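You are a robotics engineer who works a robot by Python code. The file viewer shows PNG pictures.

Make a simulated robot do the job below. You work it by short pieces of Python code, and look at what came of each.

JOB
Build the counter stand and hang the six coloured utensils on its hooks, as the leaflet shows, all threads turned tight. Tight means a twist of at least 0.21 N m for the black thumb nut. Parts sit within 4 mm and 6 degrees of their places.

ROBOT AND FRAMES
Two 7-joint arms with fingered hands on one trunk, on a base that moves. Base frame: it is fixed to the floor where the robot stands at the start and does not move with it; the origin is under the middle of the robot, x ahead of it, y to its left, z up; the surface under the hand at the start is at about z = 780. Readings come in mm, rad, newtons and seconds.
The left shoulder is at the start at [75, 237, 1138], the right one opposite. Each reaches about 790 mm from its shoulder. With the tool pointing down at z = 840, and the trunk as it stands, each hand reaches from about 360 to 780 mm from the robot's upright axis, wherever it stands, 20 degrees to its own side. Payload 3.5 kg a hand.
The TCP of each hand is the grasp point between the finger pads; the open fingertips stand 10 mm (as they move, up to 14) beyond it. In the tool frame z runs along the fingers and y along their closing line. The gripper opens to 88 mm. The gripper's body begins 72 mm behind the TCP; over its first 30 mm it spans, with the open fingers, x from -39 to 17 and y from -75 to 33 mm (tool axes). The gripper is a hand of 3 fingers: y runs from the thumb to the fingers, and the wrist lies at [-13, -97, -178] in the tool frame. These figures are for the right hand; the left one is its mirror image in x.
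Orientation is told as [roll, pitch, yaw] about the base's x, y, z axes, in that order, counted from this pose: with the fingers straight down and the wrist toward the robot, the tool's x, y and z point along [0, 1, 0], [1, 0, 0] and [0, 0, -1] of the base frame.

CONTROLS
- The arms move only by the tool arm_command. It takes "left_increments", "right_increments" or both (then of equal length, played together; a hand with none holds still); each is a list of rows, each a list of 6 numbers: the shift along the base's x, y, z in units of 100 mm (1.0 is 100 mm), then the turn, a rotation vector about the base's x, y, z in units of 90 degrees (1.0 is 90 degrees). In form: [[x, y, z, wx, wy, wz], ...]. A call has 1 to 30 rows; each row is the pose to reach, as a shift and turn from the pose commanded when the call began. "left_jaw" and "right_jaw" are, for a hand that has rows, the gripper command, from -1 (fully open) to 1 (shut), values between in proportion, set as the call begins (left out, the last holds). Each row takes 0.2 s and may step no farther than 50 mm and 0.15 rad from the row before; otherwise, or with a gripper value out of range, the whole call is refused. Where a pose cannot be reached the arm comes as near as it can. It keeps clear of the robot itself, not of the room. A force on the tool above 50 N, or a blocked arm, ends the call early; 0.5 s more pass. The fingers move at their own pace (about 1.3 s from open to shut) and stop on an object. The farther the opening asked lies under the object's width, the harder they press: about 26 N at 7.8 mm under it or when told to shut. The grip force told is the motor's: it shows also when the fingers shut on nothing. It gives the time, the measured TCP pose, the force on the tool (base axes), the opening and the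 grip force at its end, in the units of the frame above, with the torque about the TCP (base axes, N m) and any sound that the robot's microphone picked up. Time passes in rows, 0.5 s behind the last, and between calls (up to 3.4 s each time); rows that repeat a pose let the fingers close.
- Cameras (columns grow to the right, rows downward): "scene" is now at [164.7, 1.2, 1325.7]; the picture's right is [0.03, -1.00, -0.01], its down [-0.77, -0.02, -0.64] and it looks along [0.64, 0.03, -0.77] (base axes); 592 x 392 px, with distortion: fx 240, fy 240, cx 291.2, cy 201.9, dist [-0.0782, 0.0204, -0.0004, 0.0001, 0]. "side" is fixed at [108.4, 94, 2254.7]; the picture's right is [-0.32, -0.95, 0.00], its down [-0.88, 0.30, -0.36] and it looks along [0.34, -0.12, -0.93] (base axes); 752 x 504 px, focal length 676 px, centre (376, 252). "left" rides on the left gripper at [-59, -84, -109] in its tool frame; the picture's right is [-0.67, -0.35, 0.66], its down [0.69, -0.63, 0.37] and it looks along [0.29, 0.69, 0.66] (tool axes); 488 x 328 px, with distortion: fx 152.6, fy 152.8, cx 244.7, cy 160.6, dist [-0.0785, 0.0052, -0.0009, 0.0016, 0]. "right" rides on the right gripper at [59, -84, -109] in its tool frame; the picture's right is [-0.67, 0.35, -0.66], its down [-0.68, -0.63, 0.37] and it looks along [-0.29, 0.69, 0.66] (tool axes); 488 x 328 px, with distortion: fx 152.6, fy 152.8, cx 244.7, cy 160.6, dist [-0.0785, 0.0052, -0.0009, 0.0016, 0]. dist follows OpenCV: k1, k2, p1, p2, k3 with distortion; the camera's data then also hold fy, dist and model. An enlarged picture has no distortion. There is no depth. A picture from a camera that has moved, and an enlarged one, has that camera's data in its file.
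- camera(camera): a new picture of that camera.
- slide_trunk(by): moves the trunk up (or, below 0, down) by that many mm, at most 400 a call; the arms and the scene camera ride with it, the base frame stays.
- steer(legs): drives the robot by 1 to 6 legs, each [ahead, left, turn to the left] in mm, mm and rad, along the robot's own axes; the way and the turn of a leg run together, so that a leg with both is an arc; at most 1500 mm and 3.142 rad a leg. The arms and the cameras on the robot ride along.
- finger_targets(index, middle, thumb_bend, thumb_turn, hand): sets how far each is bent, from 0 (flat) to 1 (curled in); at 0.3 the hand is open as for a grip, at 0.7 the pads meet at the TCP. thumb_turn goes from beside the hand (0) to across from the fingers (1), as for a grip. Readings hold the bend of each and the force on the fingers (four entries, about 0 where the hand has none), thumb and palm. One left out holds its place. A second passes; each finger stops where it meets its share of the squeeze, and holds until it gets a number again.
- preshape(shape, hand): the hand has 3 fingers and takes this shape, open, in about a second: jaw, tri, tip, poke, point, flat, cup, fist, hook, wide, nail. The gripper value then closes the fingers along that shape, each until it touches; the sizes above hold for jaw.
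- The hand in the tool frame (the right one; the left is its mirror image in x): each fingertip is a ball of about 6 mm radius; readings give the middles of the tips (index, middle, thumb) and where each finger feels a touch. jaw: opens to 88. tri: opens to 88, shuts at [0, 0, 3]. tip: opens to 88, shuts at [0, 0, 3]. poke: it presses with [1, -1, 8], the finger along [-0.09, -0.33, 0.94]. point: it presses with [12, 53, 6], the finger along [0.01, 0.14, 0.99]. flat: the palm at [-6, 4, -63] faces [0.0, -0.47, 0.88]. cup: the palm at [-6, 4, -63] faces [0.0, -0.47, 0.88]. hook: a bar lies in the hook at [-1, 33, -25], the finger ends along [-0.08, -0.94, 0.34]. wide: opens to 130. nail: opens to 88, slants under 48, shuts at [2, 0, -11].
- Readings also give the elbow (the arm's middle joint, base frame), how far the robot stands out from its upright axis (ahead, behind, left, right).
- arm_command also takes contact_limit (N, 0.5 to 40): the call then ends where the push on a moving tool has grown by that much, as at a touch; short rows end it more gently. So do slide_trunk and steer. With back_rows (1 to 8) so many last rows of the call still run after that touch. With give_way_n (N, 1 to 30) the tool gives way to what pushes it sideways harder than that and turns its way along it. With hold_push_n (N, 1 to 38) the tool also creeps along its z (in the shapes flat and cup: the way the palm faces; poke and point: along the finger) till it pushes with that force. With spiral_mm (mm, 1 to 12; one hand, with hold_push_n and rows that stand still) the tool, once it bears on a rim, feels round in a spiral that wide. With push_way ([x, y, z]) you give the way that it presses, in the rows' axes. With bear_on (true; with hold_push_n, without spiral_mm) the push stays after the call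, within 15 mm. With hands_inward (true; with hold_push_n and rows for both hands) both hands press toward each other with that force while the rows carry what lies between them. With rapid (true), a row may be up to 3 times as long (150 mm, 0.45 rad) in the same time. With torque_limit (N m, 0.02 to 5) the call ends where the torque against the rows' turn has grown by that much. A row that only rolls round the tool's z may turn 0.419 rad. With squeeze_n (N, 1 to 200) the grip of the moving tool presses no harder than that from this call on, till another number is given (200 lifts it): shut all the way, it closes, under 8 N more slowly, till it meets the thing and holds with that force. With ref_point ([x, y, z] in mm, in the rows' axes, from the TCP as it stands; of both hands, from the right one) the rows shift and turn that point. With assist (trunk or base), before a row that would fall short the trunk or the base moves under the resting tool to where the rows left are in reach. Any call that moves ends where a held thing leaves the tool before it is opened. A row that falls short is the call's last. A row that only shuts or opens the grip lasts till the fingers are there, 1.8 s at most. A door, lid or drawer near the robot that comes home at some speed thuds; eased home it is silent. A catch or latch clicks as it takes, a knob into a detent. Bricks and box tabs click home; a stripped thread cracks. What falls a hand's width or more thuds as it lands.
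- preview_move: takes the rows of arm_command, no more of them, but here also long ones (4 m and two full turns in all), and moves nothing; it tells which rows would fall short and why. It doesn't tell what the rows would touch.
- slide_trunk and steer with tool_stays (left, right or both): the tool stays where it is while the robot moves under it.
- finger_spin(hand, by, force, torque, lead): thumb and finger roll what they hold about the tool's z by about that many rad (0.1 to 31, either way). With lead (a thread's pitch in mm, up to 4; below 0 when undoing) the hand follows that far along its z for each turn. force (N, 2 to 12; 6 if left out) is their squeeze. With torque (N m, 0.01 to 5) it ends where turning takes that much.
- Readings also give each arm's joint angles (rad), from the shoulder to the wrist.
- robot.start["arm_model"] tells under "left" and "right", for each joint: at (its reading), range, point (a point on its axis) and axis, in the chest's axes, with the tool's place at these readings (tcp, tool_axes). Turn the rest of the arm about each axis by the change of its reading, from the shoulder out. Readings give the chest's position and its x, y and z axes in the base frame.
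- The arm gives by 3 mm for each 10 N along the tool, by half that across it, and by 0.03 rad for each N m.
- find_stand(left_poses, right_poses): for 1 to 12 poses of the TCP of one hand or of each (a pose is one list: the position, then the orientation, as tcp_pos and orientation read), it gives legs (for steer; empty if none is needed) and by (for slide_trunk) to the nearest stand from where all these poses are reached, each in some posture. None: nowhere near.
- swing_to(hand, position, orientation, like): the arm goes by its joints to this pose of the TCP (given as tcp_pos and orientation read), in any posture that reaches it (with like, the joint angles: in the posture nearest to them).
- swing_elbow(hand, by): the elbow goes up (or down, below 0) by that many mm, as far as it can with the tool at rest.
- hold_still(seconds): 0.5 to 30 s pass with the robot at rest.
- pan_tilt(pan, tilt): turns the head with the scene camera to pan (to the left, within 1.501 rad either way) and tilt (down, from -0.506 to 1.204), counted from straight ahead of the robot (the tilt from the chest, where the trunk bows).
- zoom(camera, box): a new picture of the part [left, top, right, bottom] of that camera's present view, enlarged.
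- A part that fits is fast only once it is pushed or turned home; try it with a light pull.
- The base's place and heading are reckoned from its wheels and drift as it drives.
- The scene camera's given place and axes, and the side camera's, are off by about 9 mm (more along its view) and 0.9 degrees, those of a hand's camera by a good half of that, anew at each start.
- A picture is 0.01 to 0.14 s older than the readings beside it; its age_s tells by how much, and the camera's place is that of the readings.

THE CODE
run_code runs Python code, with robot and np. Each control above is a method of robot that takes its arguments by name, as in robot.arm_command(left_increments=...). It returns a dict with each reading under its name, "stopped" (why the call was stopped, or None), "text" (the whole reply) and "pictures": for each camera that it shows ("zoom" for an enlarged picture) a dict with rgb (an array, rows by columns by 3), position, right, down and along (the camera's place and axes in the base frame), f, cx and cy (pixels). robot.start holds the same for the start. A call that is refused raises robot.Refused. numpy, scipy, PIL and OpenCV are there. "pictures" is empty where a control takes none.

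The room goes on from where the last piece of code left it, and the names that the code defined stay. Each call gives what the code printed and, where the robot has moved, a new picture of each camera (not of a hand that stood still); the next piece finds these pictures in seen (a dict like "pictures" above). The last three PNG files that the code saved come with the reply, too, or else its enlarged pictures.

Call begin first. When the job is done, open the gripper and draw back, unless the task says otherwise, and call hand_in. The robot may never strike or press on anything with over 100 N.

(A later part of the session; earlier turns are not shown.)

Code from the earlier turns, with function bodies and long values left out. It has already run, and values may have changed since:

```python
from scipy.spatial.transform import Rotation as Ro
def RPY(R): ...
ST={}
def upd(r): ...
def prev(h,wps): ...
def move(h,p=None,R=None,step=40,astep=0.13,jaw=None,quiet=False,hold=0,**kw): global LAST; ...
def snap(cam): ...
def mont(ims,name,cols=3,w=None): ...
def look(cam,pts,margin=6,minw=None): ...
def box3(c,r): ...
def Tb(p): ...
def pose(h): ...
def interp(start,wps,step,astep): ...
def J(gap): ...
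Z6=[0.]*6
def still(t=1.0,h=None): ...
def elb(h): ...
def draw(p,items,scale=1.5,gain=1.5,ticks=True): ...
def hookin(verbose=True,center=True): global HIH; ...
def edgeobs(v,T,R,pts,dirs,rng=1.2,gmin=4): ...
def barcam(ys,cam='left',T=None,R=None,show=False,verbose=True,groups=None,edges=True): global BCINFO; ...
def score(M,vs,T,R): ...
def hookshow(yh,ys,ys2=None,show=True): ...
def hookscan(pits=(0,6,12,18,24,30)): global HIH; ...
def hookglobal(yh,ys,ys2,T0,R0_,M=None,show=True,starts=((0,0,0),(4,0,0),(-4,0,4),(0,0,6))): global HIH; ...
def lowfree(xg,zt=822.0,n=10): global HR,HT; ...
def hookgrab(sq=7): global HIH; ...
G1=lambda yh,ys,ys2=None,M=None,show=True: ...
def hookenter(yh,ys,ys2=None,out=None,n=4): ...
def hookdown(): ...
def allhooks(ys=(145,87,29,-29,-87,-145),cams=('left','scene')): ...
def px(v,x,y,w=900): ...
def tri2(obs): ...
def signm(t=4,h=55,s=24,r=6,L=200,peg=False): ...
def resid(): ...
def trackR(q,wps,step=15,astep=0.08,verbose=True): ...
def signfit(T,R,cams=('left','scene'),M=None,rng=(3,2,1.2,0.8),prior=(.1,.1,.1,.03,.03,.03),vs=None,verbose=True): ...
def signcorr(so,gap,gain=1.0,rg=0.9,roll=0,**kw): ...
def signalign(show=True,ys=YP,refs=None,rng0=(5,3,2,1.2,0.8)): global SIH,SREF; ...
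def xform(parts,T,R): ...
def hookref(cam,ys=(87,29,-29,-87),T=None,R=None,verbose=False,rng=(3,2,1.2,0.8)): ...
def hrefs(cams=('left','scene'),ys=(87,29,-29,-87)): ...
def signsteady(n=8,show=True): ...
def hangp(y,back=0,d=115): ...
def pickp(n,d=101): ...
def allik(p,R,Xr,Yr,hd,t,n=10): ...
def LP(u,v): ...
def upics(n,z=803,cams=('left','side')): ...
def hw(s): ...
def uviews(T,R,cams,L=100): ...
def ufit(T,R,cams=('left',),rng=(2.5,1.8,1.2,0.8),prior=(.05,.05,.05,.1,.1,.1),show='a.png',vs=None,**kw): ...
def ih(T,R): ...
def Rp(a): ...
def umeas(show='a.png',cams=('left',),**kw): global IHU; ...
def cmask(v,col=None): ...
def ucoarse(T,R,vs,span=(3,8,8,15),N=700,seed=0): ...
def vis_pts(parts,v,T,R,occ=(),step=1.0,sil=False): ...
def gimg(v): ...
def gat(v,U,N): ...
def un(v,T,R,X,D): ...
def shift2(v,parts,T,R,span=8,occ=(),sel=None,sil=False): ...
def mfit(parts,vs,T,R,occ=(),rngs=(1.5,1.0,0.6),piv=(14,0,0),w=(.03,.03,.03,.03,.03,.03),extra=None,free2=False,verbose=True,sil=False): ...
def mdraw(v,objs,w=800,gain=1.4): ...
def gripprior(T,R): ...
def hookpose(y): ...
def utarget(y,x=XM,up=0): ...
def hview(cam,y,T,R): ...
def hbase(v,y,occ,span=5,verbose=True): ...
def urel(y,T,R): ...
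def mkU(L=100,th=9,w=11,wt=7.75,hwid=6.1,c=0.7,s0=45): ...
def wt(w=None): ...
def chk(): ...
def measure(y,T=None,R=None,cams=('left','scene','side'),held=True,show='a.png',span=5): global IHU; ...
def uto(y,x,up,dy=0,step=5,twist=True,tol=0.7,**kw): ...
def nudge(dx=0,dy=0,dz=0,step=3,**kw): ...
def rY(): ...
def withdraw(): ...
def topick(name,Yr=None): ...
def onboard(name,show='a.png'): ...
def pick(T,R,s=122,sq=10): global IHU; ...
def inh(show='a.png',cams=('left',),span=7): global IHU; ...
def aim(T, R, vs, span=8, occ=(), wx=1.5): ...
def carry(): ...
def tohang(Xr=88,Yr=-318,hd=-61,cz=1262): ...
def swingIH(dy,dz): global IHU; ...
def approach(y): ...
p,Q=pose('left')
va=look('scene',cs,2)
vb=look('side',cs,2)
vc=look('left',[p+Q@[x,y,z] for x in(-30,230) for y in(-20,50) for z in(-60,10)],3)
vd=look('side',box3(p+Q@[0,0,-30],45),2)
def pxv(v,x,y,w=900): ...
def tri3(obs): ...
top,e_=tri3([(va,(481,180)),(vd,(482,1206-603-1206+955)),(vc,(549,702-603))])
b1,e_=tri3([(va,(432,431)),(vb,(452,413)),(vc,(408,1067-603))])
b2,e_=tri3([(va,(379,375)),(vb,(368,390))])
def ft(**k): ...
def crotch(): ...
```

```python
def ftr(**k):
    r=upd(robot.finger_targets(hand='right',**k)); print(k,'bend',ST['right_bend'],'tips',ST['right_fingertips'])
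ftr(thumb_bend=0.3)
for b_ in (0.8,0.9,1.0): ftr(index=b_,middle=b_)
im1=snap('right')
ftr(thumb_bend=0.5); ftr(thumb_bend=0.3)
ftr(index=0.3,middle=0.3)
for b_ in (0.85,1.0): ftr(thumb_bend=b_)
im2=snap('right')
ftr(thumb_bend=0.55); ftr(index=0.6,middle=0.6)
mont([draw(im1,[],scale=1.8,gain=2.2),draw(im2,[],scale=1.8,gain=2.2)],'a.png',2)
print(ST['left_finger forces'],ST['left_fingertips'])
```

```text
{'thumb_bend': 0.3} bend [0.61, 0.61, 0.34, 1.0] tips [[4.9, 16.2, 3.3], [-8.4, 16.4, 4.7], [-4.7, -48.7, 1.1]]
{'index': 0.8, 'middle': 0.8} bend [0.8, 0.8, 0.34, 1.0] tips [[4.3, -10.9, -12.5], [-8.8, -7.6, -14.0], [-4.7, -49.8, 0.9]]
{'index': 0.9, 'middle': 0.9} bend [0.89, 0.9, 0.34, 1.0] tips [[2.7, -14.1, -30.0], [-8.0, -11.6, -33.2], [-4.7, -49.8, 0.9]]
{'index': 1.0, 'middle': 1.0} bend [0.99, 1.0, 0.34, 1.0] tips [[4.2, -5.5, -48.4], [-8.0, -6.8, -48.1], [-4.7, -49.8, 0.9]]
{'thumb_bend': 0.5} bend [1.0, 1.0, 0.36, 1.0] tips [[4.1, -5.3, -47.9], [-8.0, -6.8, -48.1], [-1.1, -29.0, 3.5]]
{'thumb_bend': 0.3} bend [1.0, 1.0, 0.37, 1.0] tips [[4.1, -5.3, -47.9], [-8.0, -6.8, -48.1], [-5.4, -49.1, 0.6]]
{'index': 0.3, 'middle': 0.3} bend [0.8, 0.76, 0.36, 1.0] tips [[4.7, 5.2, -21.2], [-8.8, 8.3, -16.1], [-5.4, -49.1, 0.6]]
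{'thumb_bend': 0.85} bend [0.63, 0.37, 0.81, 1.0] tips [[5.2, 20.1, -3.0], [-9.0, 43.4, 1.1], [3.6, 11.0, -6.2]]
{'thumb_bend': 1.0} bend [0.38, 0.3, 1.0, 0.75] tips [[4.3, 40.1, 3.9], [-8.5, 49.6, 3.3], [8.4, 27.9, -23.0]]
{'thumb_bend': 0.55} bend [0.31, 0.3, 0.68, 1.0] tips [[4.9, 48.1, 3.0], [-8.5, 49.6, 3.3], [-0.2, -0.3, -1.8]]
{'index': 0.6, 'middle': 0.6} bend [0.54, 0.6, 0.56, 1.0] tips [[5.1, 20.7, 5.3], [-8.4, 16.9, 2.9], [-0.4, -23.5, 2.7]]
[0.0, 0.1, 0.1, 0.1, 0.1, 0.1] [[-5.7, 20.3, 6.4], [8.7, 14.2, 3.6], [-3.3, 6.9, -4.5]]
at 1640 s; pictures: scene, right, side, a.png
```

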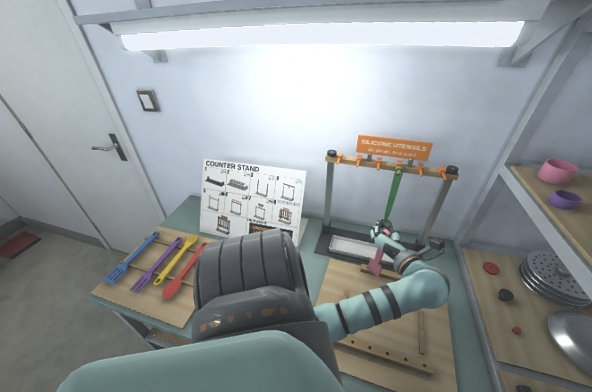

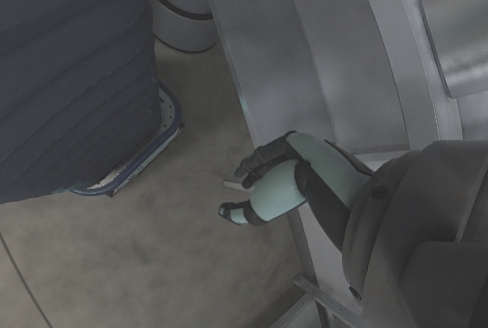

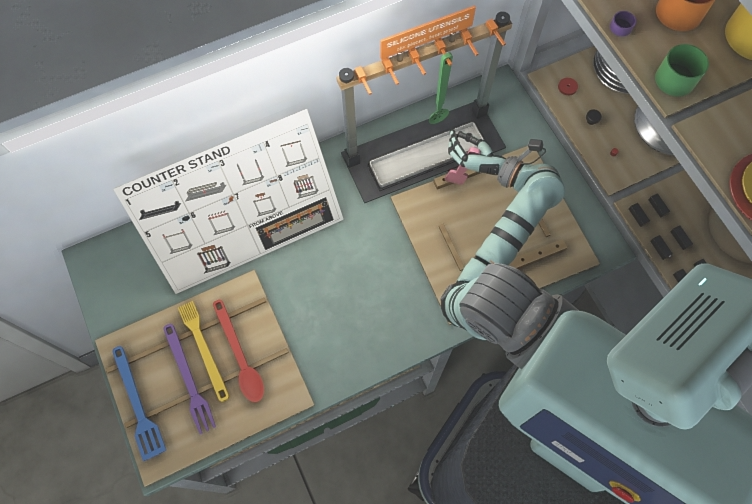

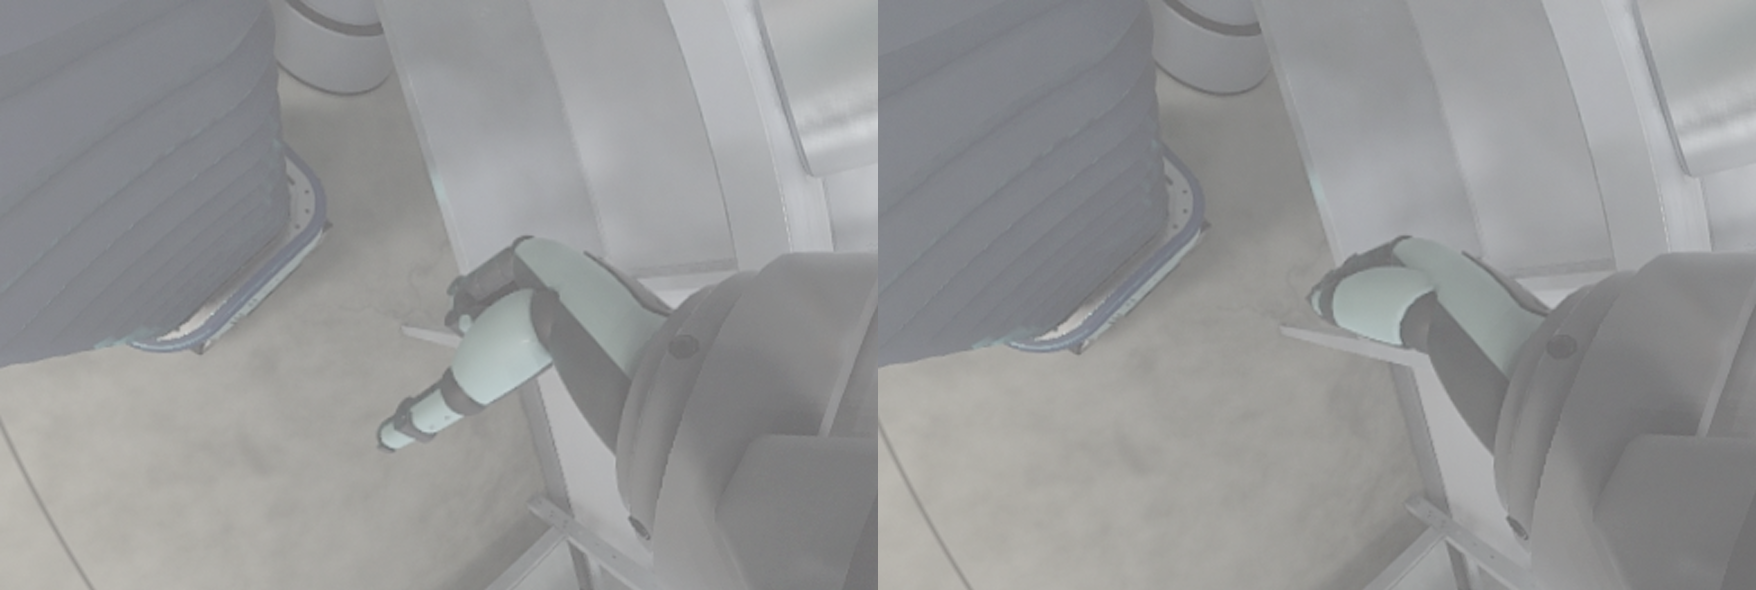

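```python
def rsh(shape):
    upd(robot.preshape(shape=shape,hand='right')); print(shape,'open',ST['right_bend'],ST['right_fingertips'])
    for j_ in (0,0.5,1):
        upd(robot.arm_command(right_increments=[Z6]*8,right_jaw=j_)); print('   ',j_,ST['right_bend'],ST['right_fingertips'])
    return snap('right')
ims=[rsh(s_) for s_ in ('hook','fist','cup')]
upd(robot.preshape(shape='jaw',hand='right')); upd(robot.arm_command(right_increments=[Z6]*6,right_jaw=J(22)))
mont([draw(i_,[],scale=1.5,gain=2.2) for i_ in ims],'a.png',2)
print(ST['left_finger forces'],ST['left_fingertips'],pose('left')[0])
```

```text
hook open [0.59, 0.51, 0.75, 0.17] [[7.1, 28.0, -14.2], [-9.0, 31.4, -7.3], [40.2, 40.6, -35.5]]
    0 [0.81, 0.79, 0.76, 0.14] [[6.4, 9.1, -28.1], [-8.0, 10.3, -24.0], [40.2, 40.6, -35.5]]
    0.5 [0.88, 0.86, 0.76, 0.13] [[6.2, 4.7, -36.2], [-7.9, 4.1, -33.9], [42.1, 40.1, -35.0]]
    1 [1.0, 1.0, 0.79, 0.13] [[6.0, -0.5, -55.3], [-7.8, -1.3, -56.2], [33.2, 44.3, -35.8]]
fist open [0.97, 0.98, 0.88, 0.63] [[5.9, -5.8, -45.0], [-8.0, -6.0, -46.0], [16.7, 18.5, -16.6]]
    0 [1.0, 1.0, 0.87, 0.84] [[3.7, -5.5, -48.4], [-7.7, -5.6, -48.6], [16.7, 15.1, -16.6]]
    0.5 [1.0, 1.0, 0.87, 0.84] [[3.7, -5.5, -48.4], [-7.7, -5.6, -48.6], [16.7, 15.1, -16.6]]
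    1 [1.0, 1.0, 0.87, 0.84] [[3.7, -5.5, -48.4], [-7.7, -5.6, -48.6], [16.7, 15.1, -16.6]]
cup open [0.01, 0.01, 0.34, 0.3] [[16.6, 78.3, -19.2], [-8.4, 88.1, -16.1], [45.7, 31.9, -28.6]]
    0 [0.11, 0.09, 0.79, 0.24] [[13.4, 71.1, -10.7], [-8.2, 78.3, -6.6], [45.2, 33.8, -30.6]]
    0.5 [0.22, 0.18, 0.33, 0.24] [[13.4, 61.4, -4.4], [-8.5, 66.7, 1.0], [45.0, 33.9, -28.8]]
    1 [0.73, 0.71, 0.74, 0.19] [[6.3, 6.7, -4.9], [-8.9, 6.3, -0.1], [43.1, 35.6, -29.4]]
[0.0, 0.0, 0.0, 0.0, 0.2, 0.1] [[-5.7, 20.3, 6.4], [8.7, 14.2, 3.6], [-3.3, 6.9, -4.5]] [ 758.26 -323.15 1014.5 ]
at 1678 s; pictures: scene, right, side, a.png
```

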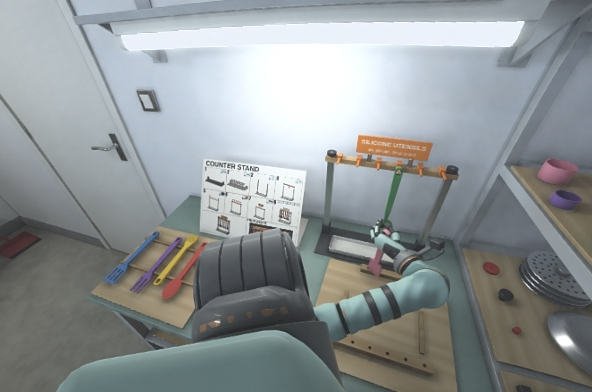

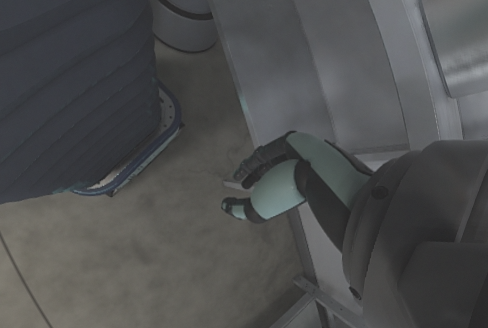

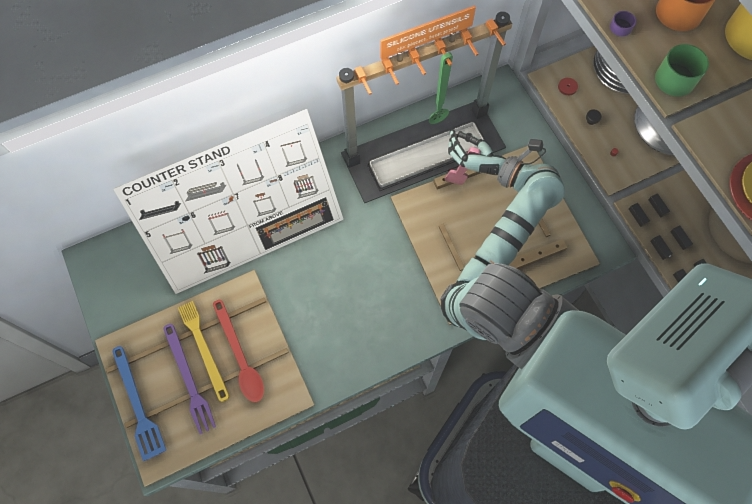

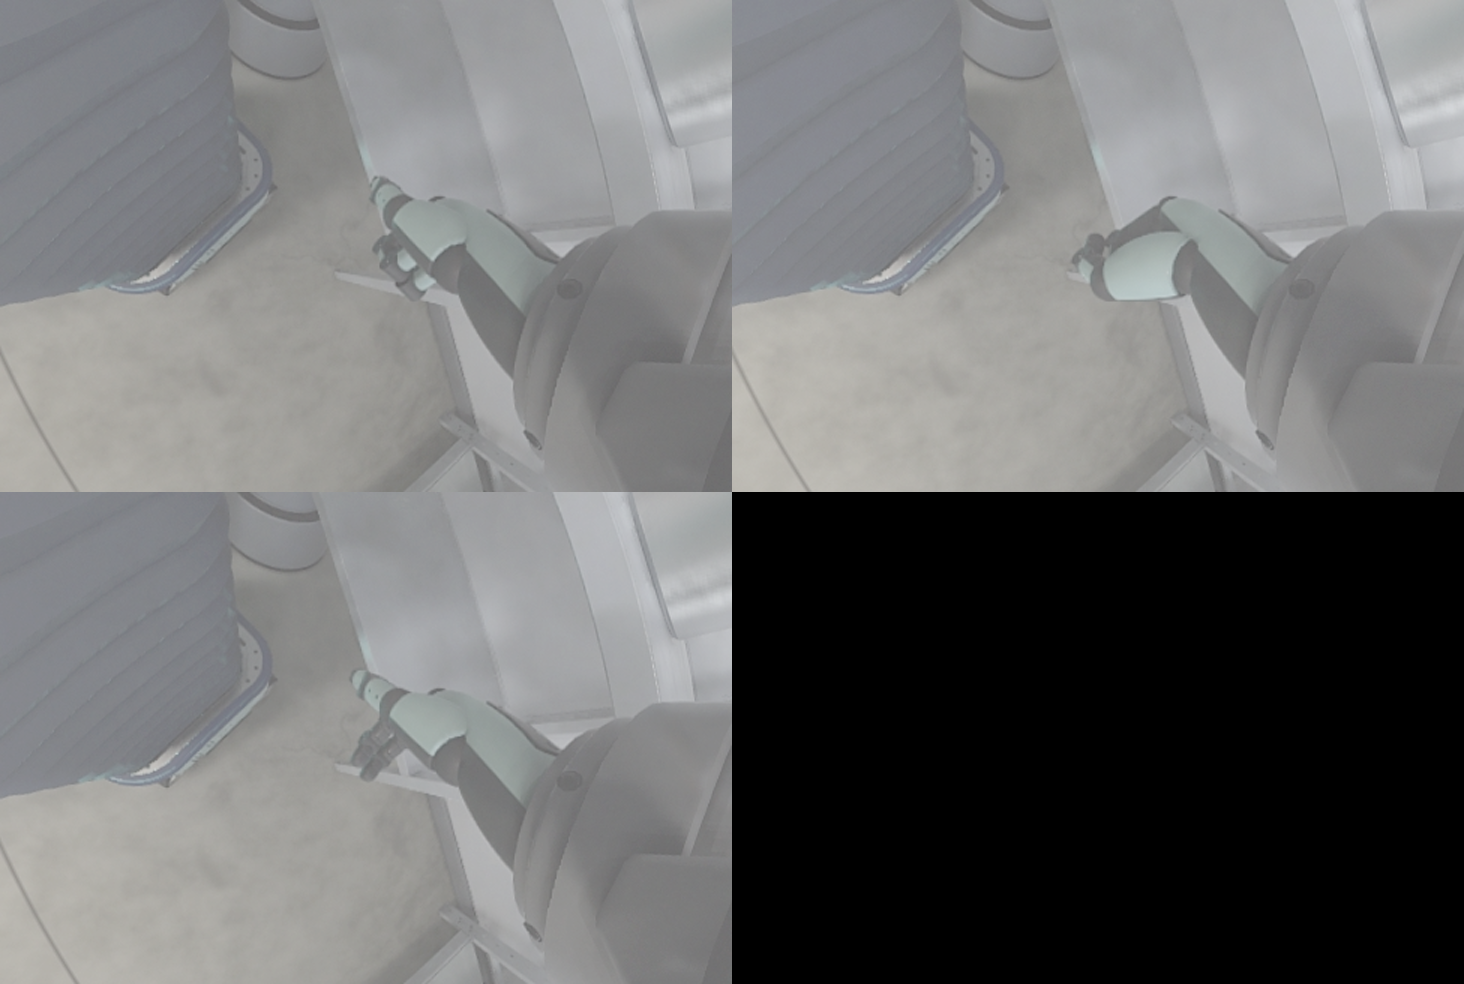

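```python
FOOT=np.array([746.6,-322,805.]); nB=np.array([0.89,-0.45,0]); nB/=np.linalg.norm(nB)
def ringpose(s,lean=10,L=247):
    a=np.radians(lean); u=nB*np.sin(a)+np.array([0,0,-np.cos(a)]); n_=nB*np.cos(a)+np.array([0,0,np.sin(a)]); t_=np.cross(n_,u)
    Q=np.c_[u,0.88*t_-0.47*n_,0.47*t_+0.88*n_]; Q=Ro.from_matrix(Q).as_matrix()
    return FOOT-(L-s)*u-Q@[0,4.2,-57],Q
tp,tQ=ringpose(70); print(tp,np.degrees(RPY(tQ)),pose('left')[0]); print(prev('left',[(tp,tQ)]).split('\n')[0])
p,Q=pose('left')
seq=interp((p,Q),[(tp,tQ)],20,1.0); print(len(seq))
for pi,Ri in seq:
    r=move('left',pi,Ri,step=4,astep=0.03,quiet=True,contact_limit=2.5); print(pose('left')[0],ST['left_finger forces'],ST['left_wrist_force'],elb('left').round())
    if r['stopped'] or max(ST['left_finger forces'])>1.5: break
crotch()
```

```text
[ 775.54 -310.69  988.39] [-98.84   4.69  90.92] [ 758.26 -323.15 1014.5 ]
every row is in reach
2
[ 767.32 -317.13 1001.1 ] [0.0, 0.1, 0.0, 0.0, 0.1, 0.1] [-0.3, -0.4, -0.6] [ 434. -181.  976.]
[ 773.98 -310.59  987.9 ] [0.0, 0.1, 0.1, 0.0, 0.1, 0.1] [0.5, 0.3, -0.5] [ 443. -173.  980.]
at 1681 s; pictures: scene, left, side, a.png
```

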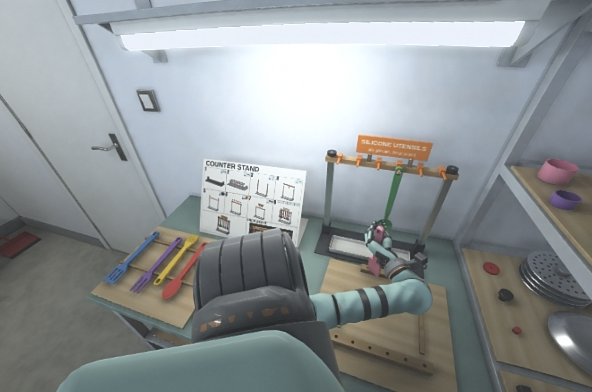

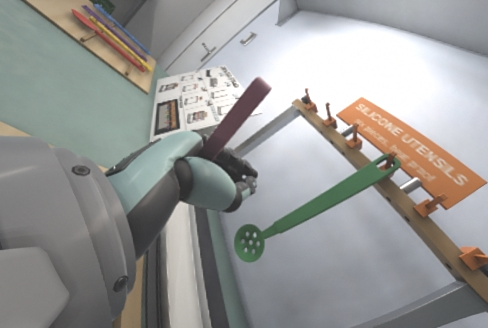

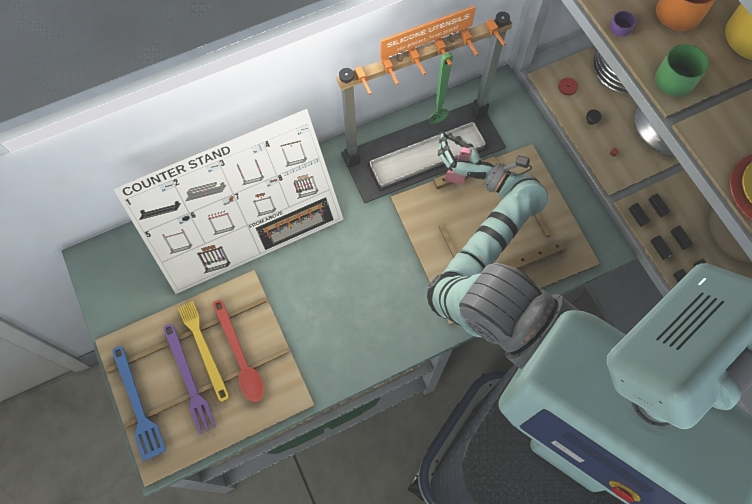

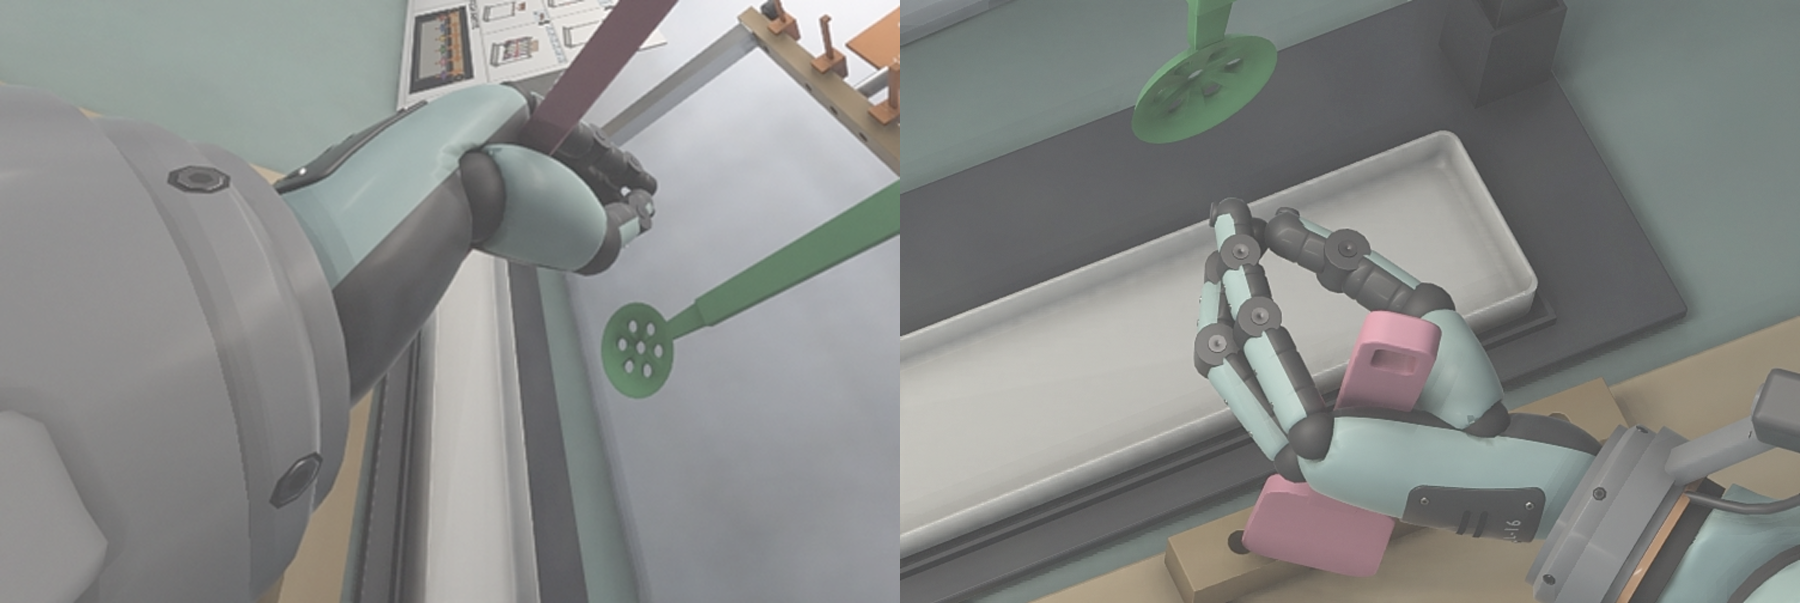

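```python
def crotch():
    p,Q=pose('left')
    vd=look('side',box3(p+Q@[0,0,-40],45),2); vc=look('left',[p+Q@[x,y,z] for x in(-100,200) for y in(-20,50) for z in(-70,0)],3)
    mont([draw(v,[],scale=900/v['rgb'].shape[1],gain=1.5) for v in(vc,vd)],'a.png',2)
ft(thumb_bend=0.52)
ft(thumb_bend=0.52)
ft(index=1.0,middle=1.0)
ft(index=1.0,middle=1.0)
crotch()
```

```text
bend [0.54, 0.63, 0.59, 1.0] ff [0.0, 0.0, 0.0, 0.0, 0.0, 0.2] touch [None, None, [-8.6, -9.1, -63.3]] tips [[-5.7, 20.3, 6.4], [8.7, 14.2, 3.6], [3.4, -25.0, 2.5]] F [-0.9, -0.3, 0.6] None
bend [0.54, 0.63, 0.56, 1.0] ff [0.1, 0.0, 0.1, 0.0, 0.0, 0.1] touch [None, None, [-8.6, -9.1, -63.3]] tips [[-5.7, 20.3, 6.4], [8.7, 14.2, 3.6], [3.0, -26.2, 1.4]] F [-0.8, 0.1, -0.3] None
bend [0.74, 0.78, 0.6, 1.0] ff [0.1, 0.0, 0.0, 0.0, 0.1, 0.1] touch [None, None, [-8.6, -9.1, -63.3]] tips [[-3.4, -2.5, -0.5], [9.2, -6.1, -9.8], [3.0, -26.2, 1.4]] F [0.3, 0.9, 0.0] None
bend [0.79, 0.88, 0.6, 1.0] ff [0.0, 0.1, 0.0, 0.1, 0.0, 0.1] touch [None, None, [-8.6, -9.1, -63.3]] tips [[-3.7, -10.5, -9.8], [9.1, -18.8, -28.1], [2.5, -27.1, 2.3]] F [-1.0, -0.4, -0.2] None
at 1686 s; pictures: scene, left, side, a.png
```

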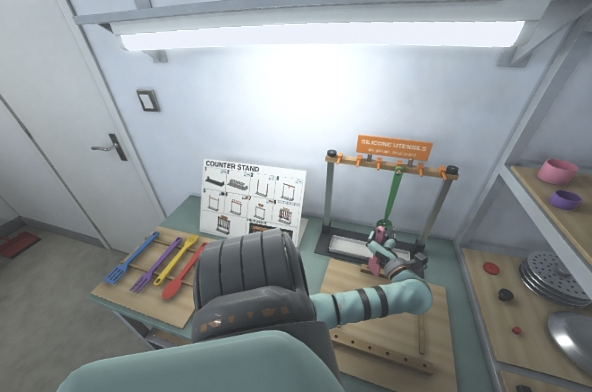

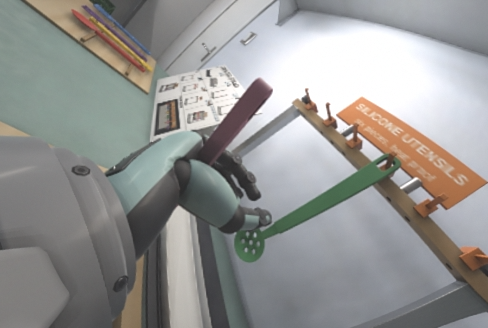

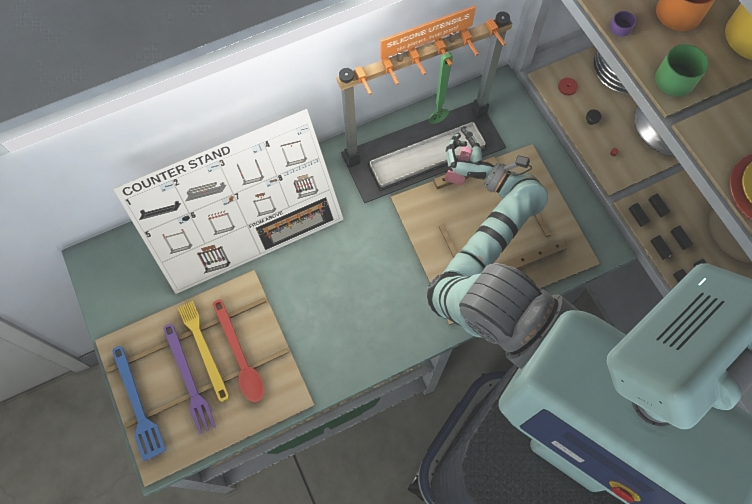

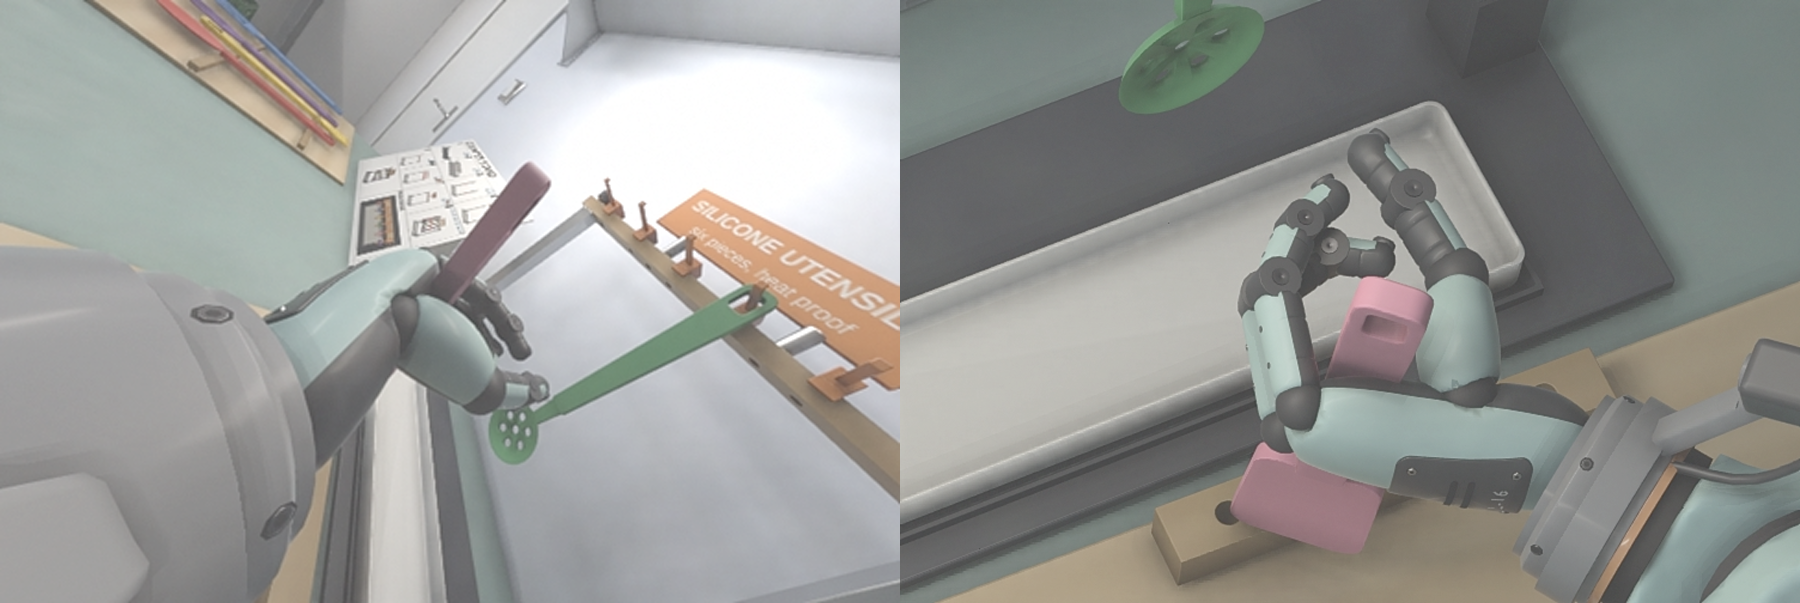

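```python
ft(thumb_bend=0.42)
for k in range(4):
    ft(index=1.0,middle=1.0)
    if min(ST['left_bend'][:2])>0.985: break
crotch()
```

```text
bend [0.83, 0.93, 0.38, 1.0] ff [0.0, 0.0, 0.1, 0.0, 0.0, 0.1] touch [None, None, [-8.6, -9.1, -63.3]] tips [[-2.5, -14.4, -16.9], [8.2, -14.9, -36.7], [4.8, -37.2, 2.5]] F [-0.1, 0.3, -0.4] None
bend [0.88, 0.98, 0.38, 1.0] ff [0.0, 0.1, 0.1, 0.0, 0.0, 0.1] touch [None, None, [-8.6, -9.1, -63.3]] tips [[-3.3, -14.7, -27.0], [7.8, -8.0, -45.1], [4.8, -37.2, 2.5]] F [0.9, 0.1, -0.8] None
bend [0.92, 1.0, 0.38, 1.0] ff [0.0, 0.0, 0.0, 0.0, 0.0, 0.1] touch [None, None, [-8.6, -9.1, -63.3]] tips [[-2.8, -12.8, -37.0], [8.9, -5.7, -48.7], [4.8, -37.2, 2.5]] F [0.2, 0.2, -0.4] None
bend [0.96, 1.0, 0.35, 1.0] ff [0.0, 0.1, 0.0, 0.0, 0.0, 0.1] touch [None, None, [-8.6, -9.1, -63.3]] tips [[-4.6, -9.3, -44.2], [8.9, -5.7, -48.7], [5.6, -38.5, 1.8]] F [0.0, 0.0, -0.8] None
bend [1.0, 1.0, 0.34, 1.0] ff [0.0, 0.0, 0.0, 0.1, 0.0, 0.1] touch [None, None, [-8.6, -9.1, -63.3]] tips [[-3.9, -4.6, -48.2], [8.9, -5.7, -48.7], [6.2, -41.8, 1.3]] F [0.1, -0.6, -0.2] None
at 1693 s; pictures: scene, left, side, a.png
```

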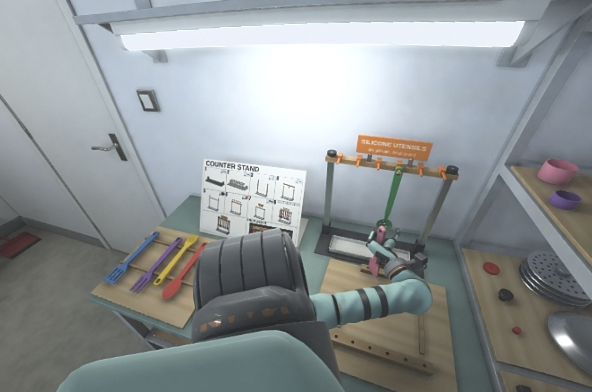

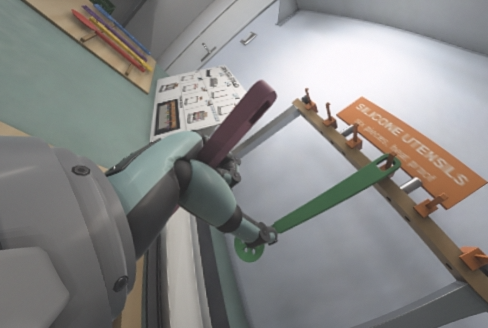

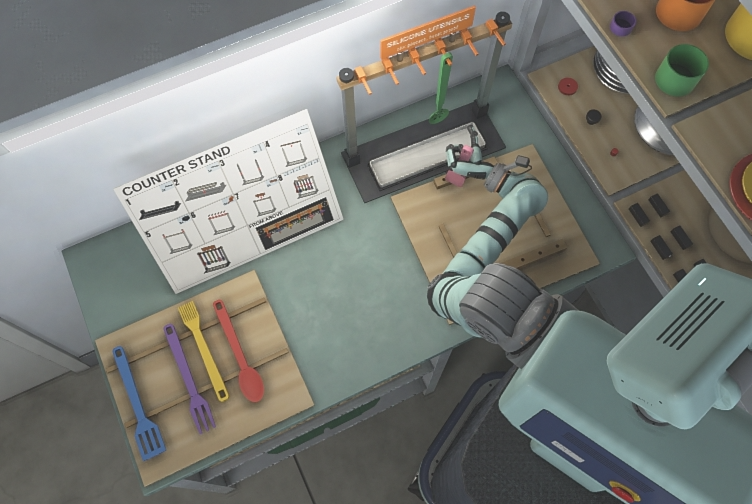

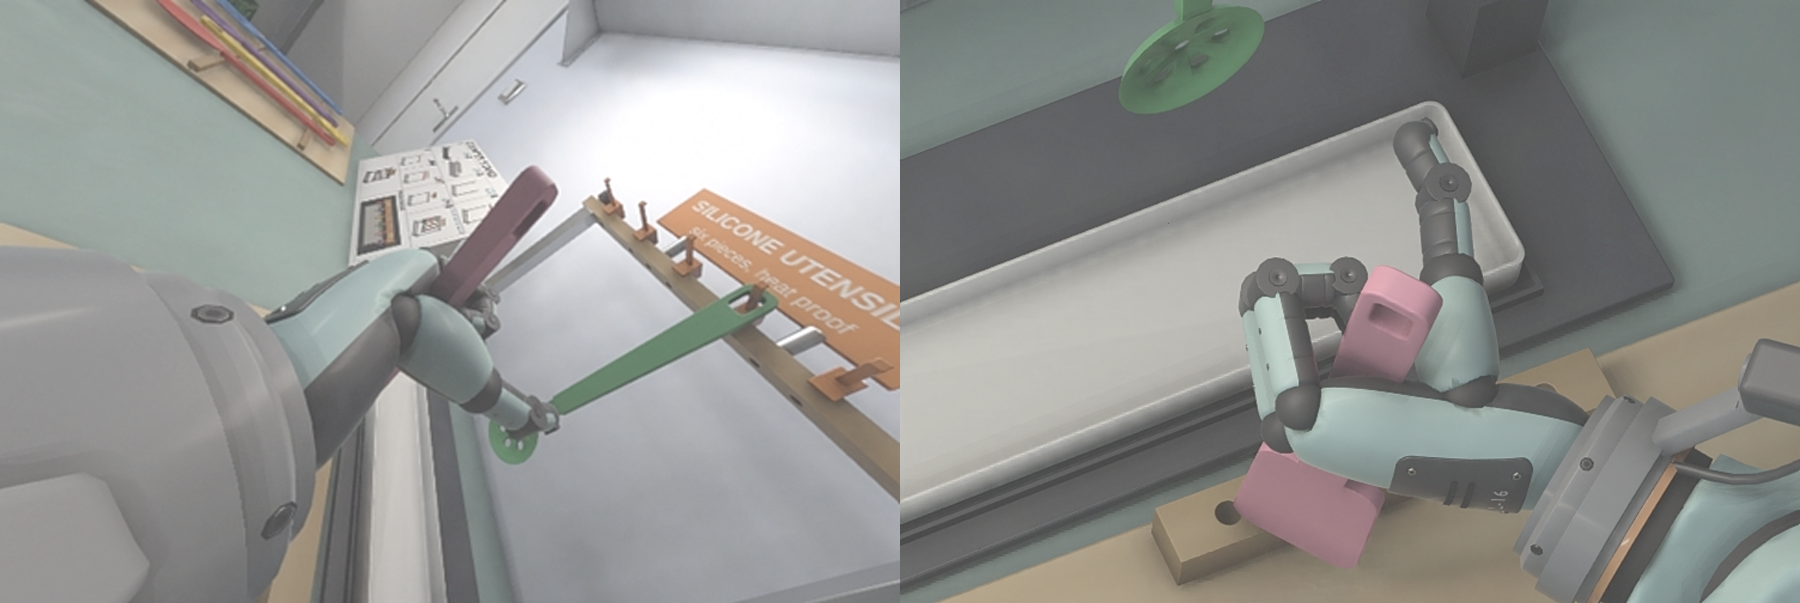

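```python
for b_ in (0.6,0.75,0.9,0.9):
    ft(thumb_bend=b_)
    if ST['left_finger forces'][4]>4: break
crotch()
```

```text
bend [1.0, 1.0, 0.35, 1.0] ff [0.0, 0.0, 0.0, 0.0, 0.0, 0.2] touch [None, None, [-8.6, -9.1, -63.3]] tips [[-3.9, -4.6, -48.2], [8.9, -5.7, -48.7], [4.2, -28.7, 4.4]] F [-0.7, -1.0, -0.8] None
bend [1.0, 1.0, 0.78, 1.0] ff [0.0, 0.1, 0.1, 0.0, 0.8, 0.7] touch [None, None, [-8.2, -9.7, -64.8]] tips [[-3.9, -4.6, -48.2], [8.9, -5.7, -48.7], [1.9, -7.0, 2.8]] F [-0.8, 0.5, 1.0] None
bend [1.0, 1.0, 0.84, 0.98] ff [0.0, 0.0, 0.0, 0.0, 2.2, 1.4] touch [None, None, [-8.4, -9.7, -58.8]] tips [[-4.5, -5.3, -49.1], [8.9, -5.7, -48.7], [-3.0, 4.4, -1.2]] F [-0.5, 0.3, 0.2] None
bend [1.0, 1.0, 0.88, 0.97] ff [0.1, 0.0, 0.0, 0.1, 3.4, 2.6] touch [None, None, [-9.0, -8.8, -59.1]] tips [[-4.9, -3.9, -49.5], [7.2, -5.4, -49.1], [-3.9, 7.4, -3.0]] F [0.1, 0.0, 0.3] None
at 1697 s; pictures: scene, left, side, a.png
```

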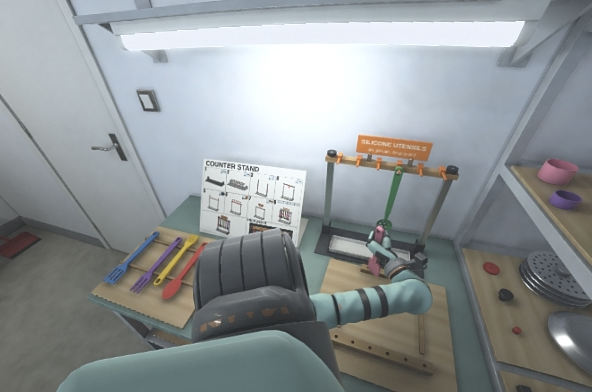

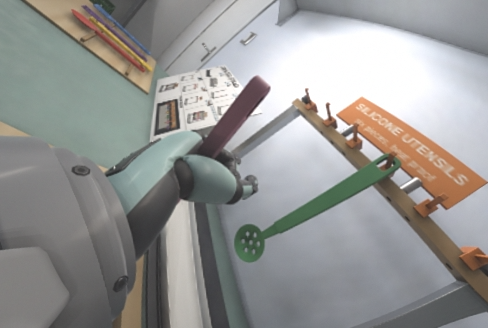

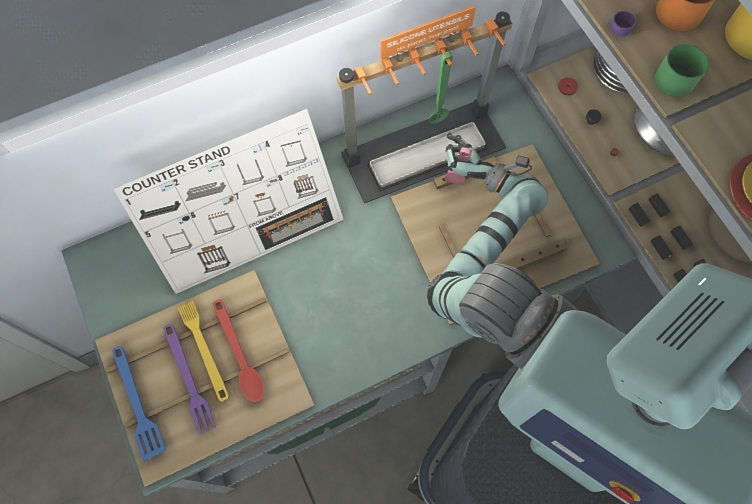

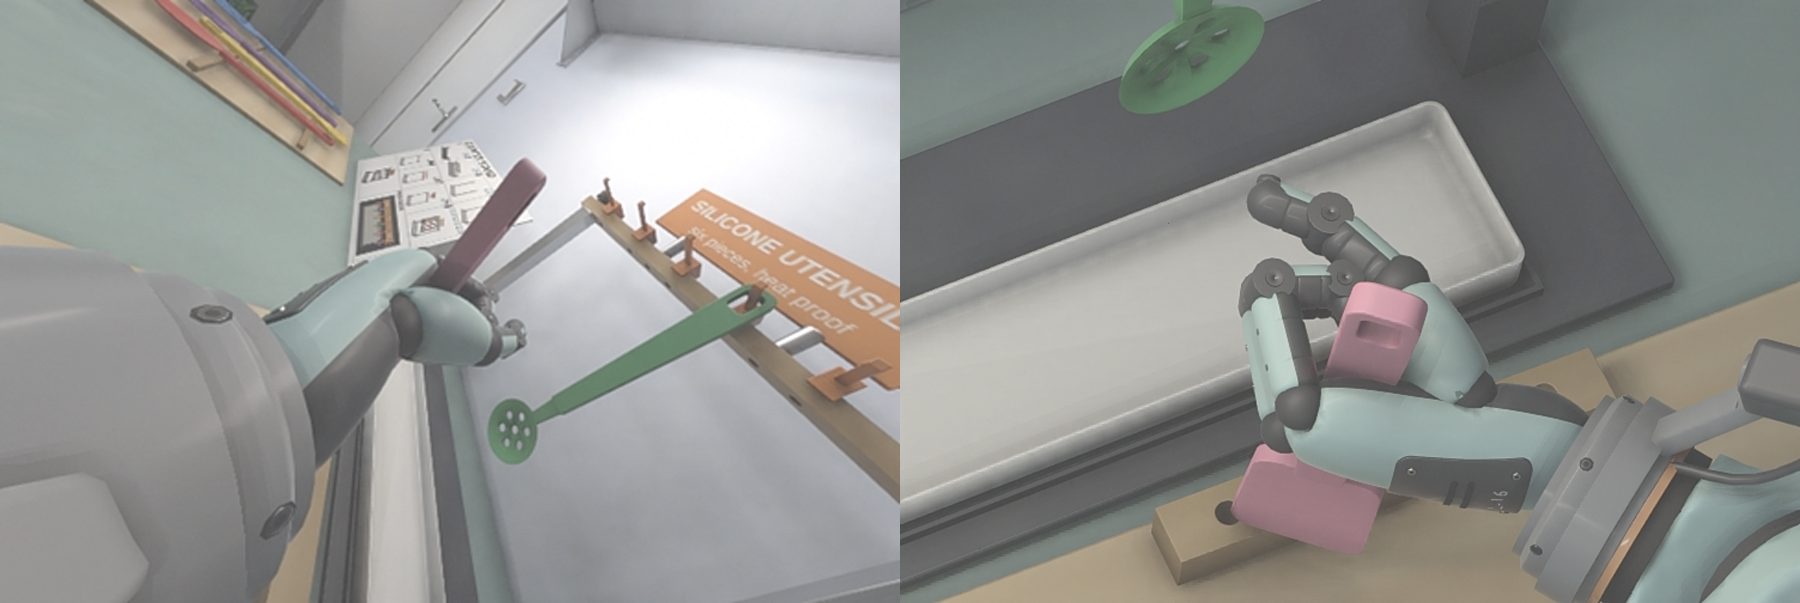

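```python
for b_ in (0.95,1.0,1.0,1.0):
    ft(thumb_bend=b_)
    if ST['left_finger forces'][4]>8: break
still(1.0,'left')
crotch()
```

```text
bend [1.0, 1.0, 0.87, 0.95] ff [0.0, 0.0, 0.1, 0.0, 1.8, 2.0] touch [None, None, [-8.5, -8.8, -63.8]] tips [[-5.0, -2.7, -49.0], [8.8, -5.2, -48.4], [-5.9, 13.3, -7.4]] F [-0.2, -0.1, 0.4] None
bend [1.0, 1.0, 0.87, 0.96] ff [0.0, 0.0, 0.0, 0.1, 2.1, 2.1] touch [None, None, [-8.5, -9.6, -63.8]] tips [[-5.0, -2.7, -49.0], [7.5, -4.5, -48.8], [-4.9, 14.9, -10.5]] F [0.7, 0.6, -0.3] None
bend [1.0, 1.0, 0.87, 0.96] ff [0.0, 0.0, 0.1, 0.1, 2.1, 2.1] touch [None, None, [-9.4, -9.3, -64.1]] tips [[-5.0, -2.7, -49.0], [7.5, -4.5, -48.8], [-4.9, 14.9, -10.5]] F [-0.6, 0.7, -0.5] None
bend [1.0, 1.0, 0.87, 0.96] ff [0.1, 0.0, 0.0, 0.0, 2.0, 2.0] touch [None, None, [-8.5, -9.1, -63.8]] tips [[-5.0, -2.7, -49.0], [7.5, -4.5, -48.8], [-5.6, 14.2, -9.4]] F [0.2, 0.4, 0.6] None
left meanF [-0.14, 0.16, -0.04] F [0.6, 0.5, 0.0] T [0.03, 0.0, 0.03] ff [0.0, 0.0, 0.0, 0.1, 2.0, 2.1] touch [None, None, [-9.4, -9.4, -63.7]]
at 1702 s; pictures: scene, left, side, a.png
```

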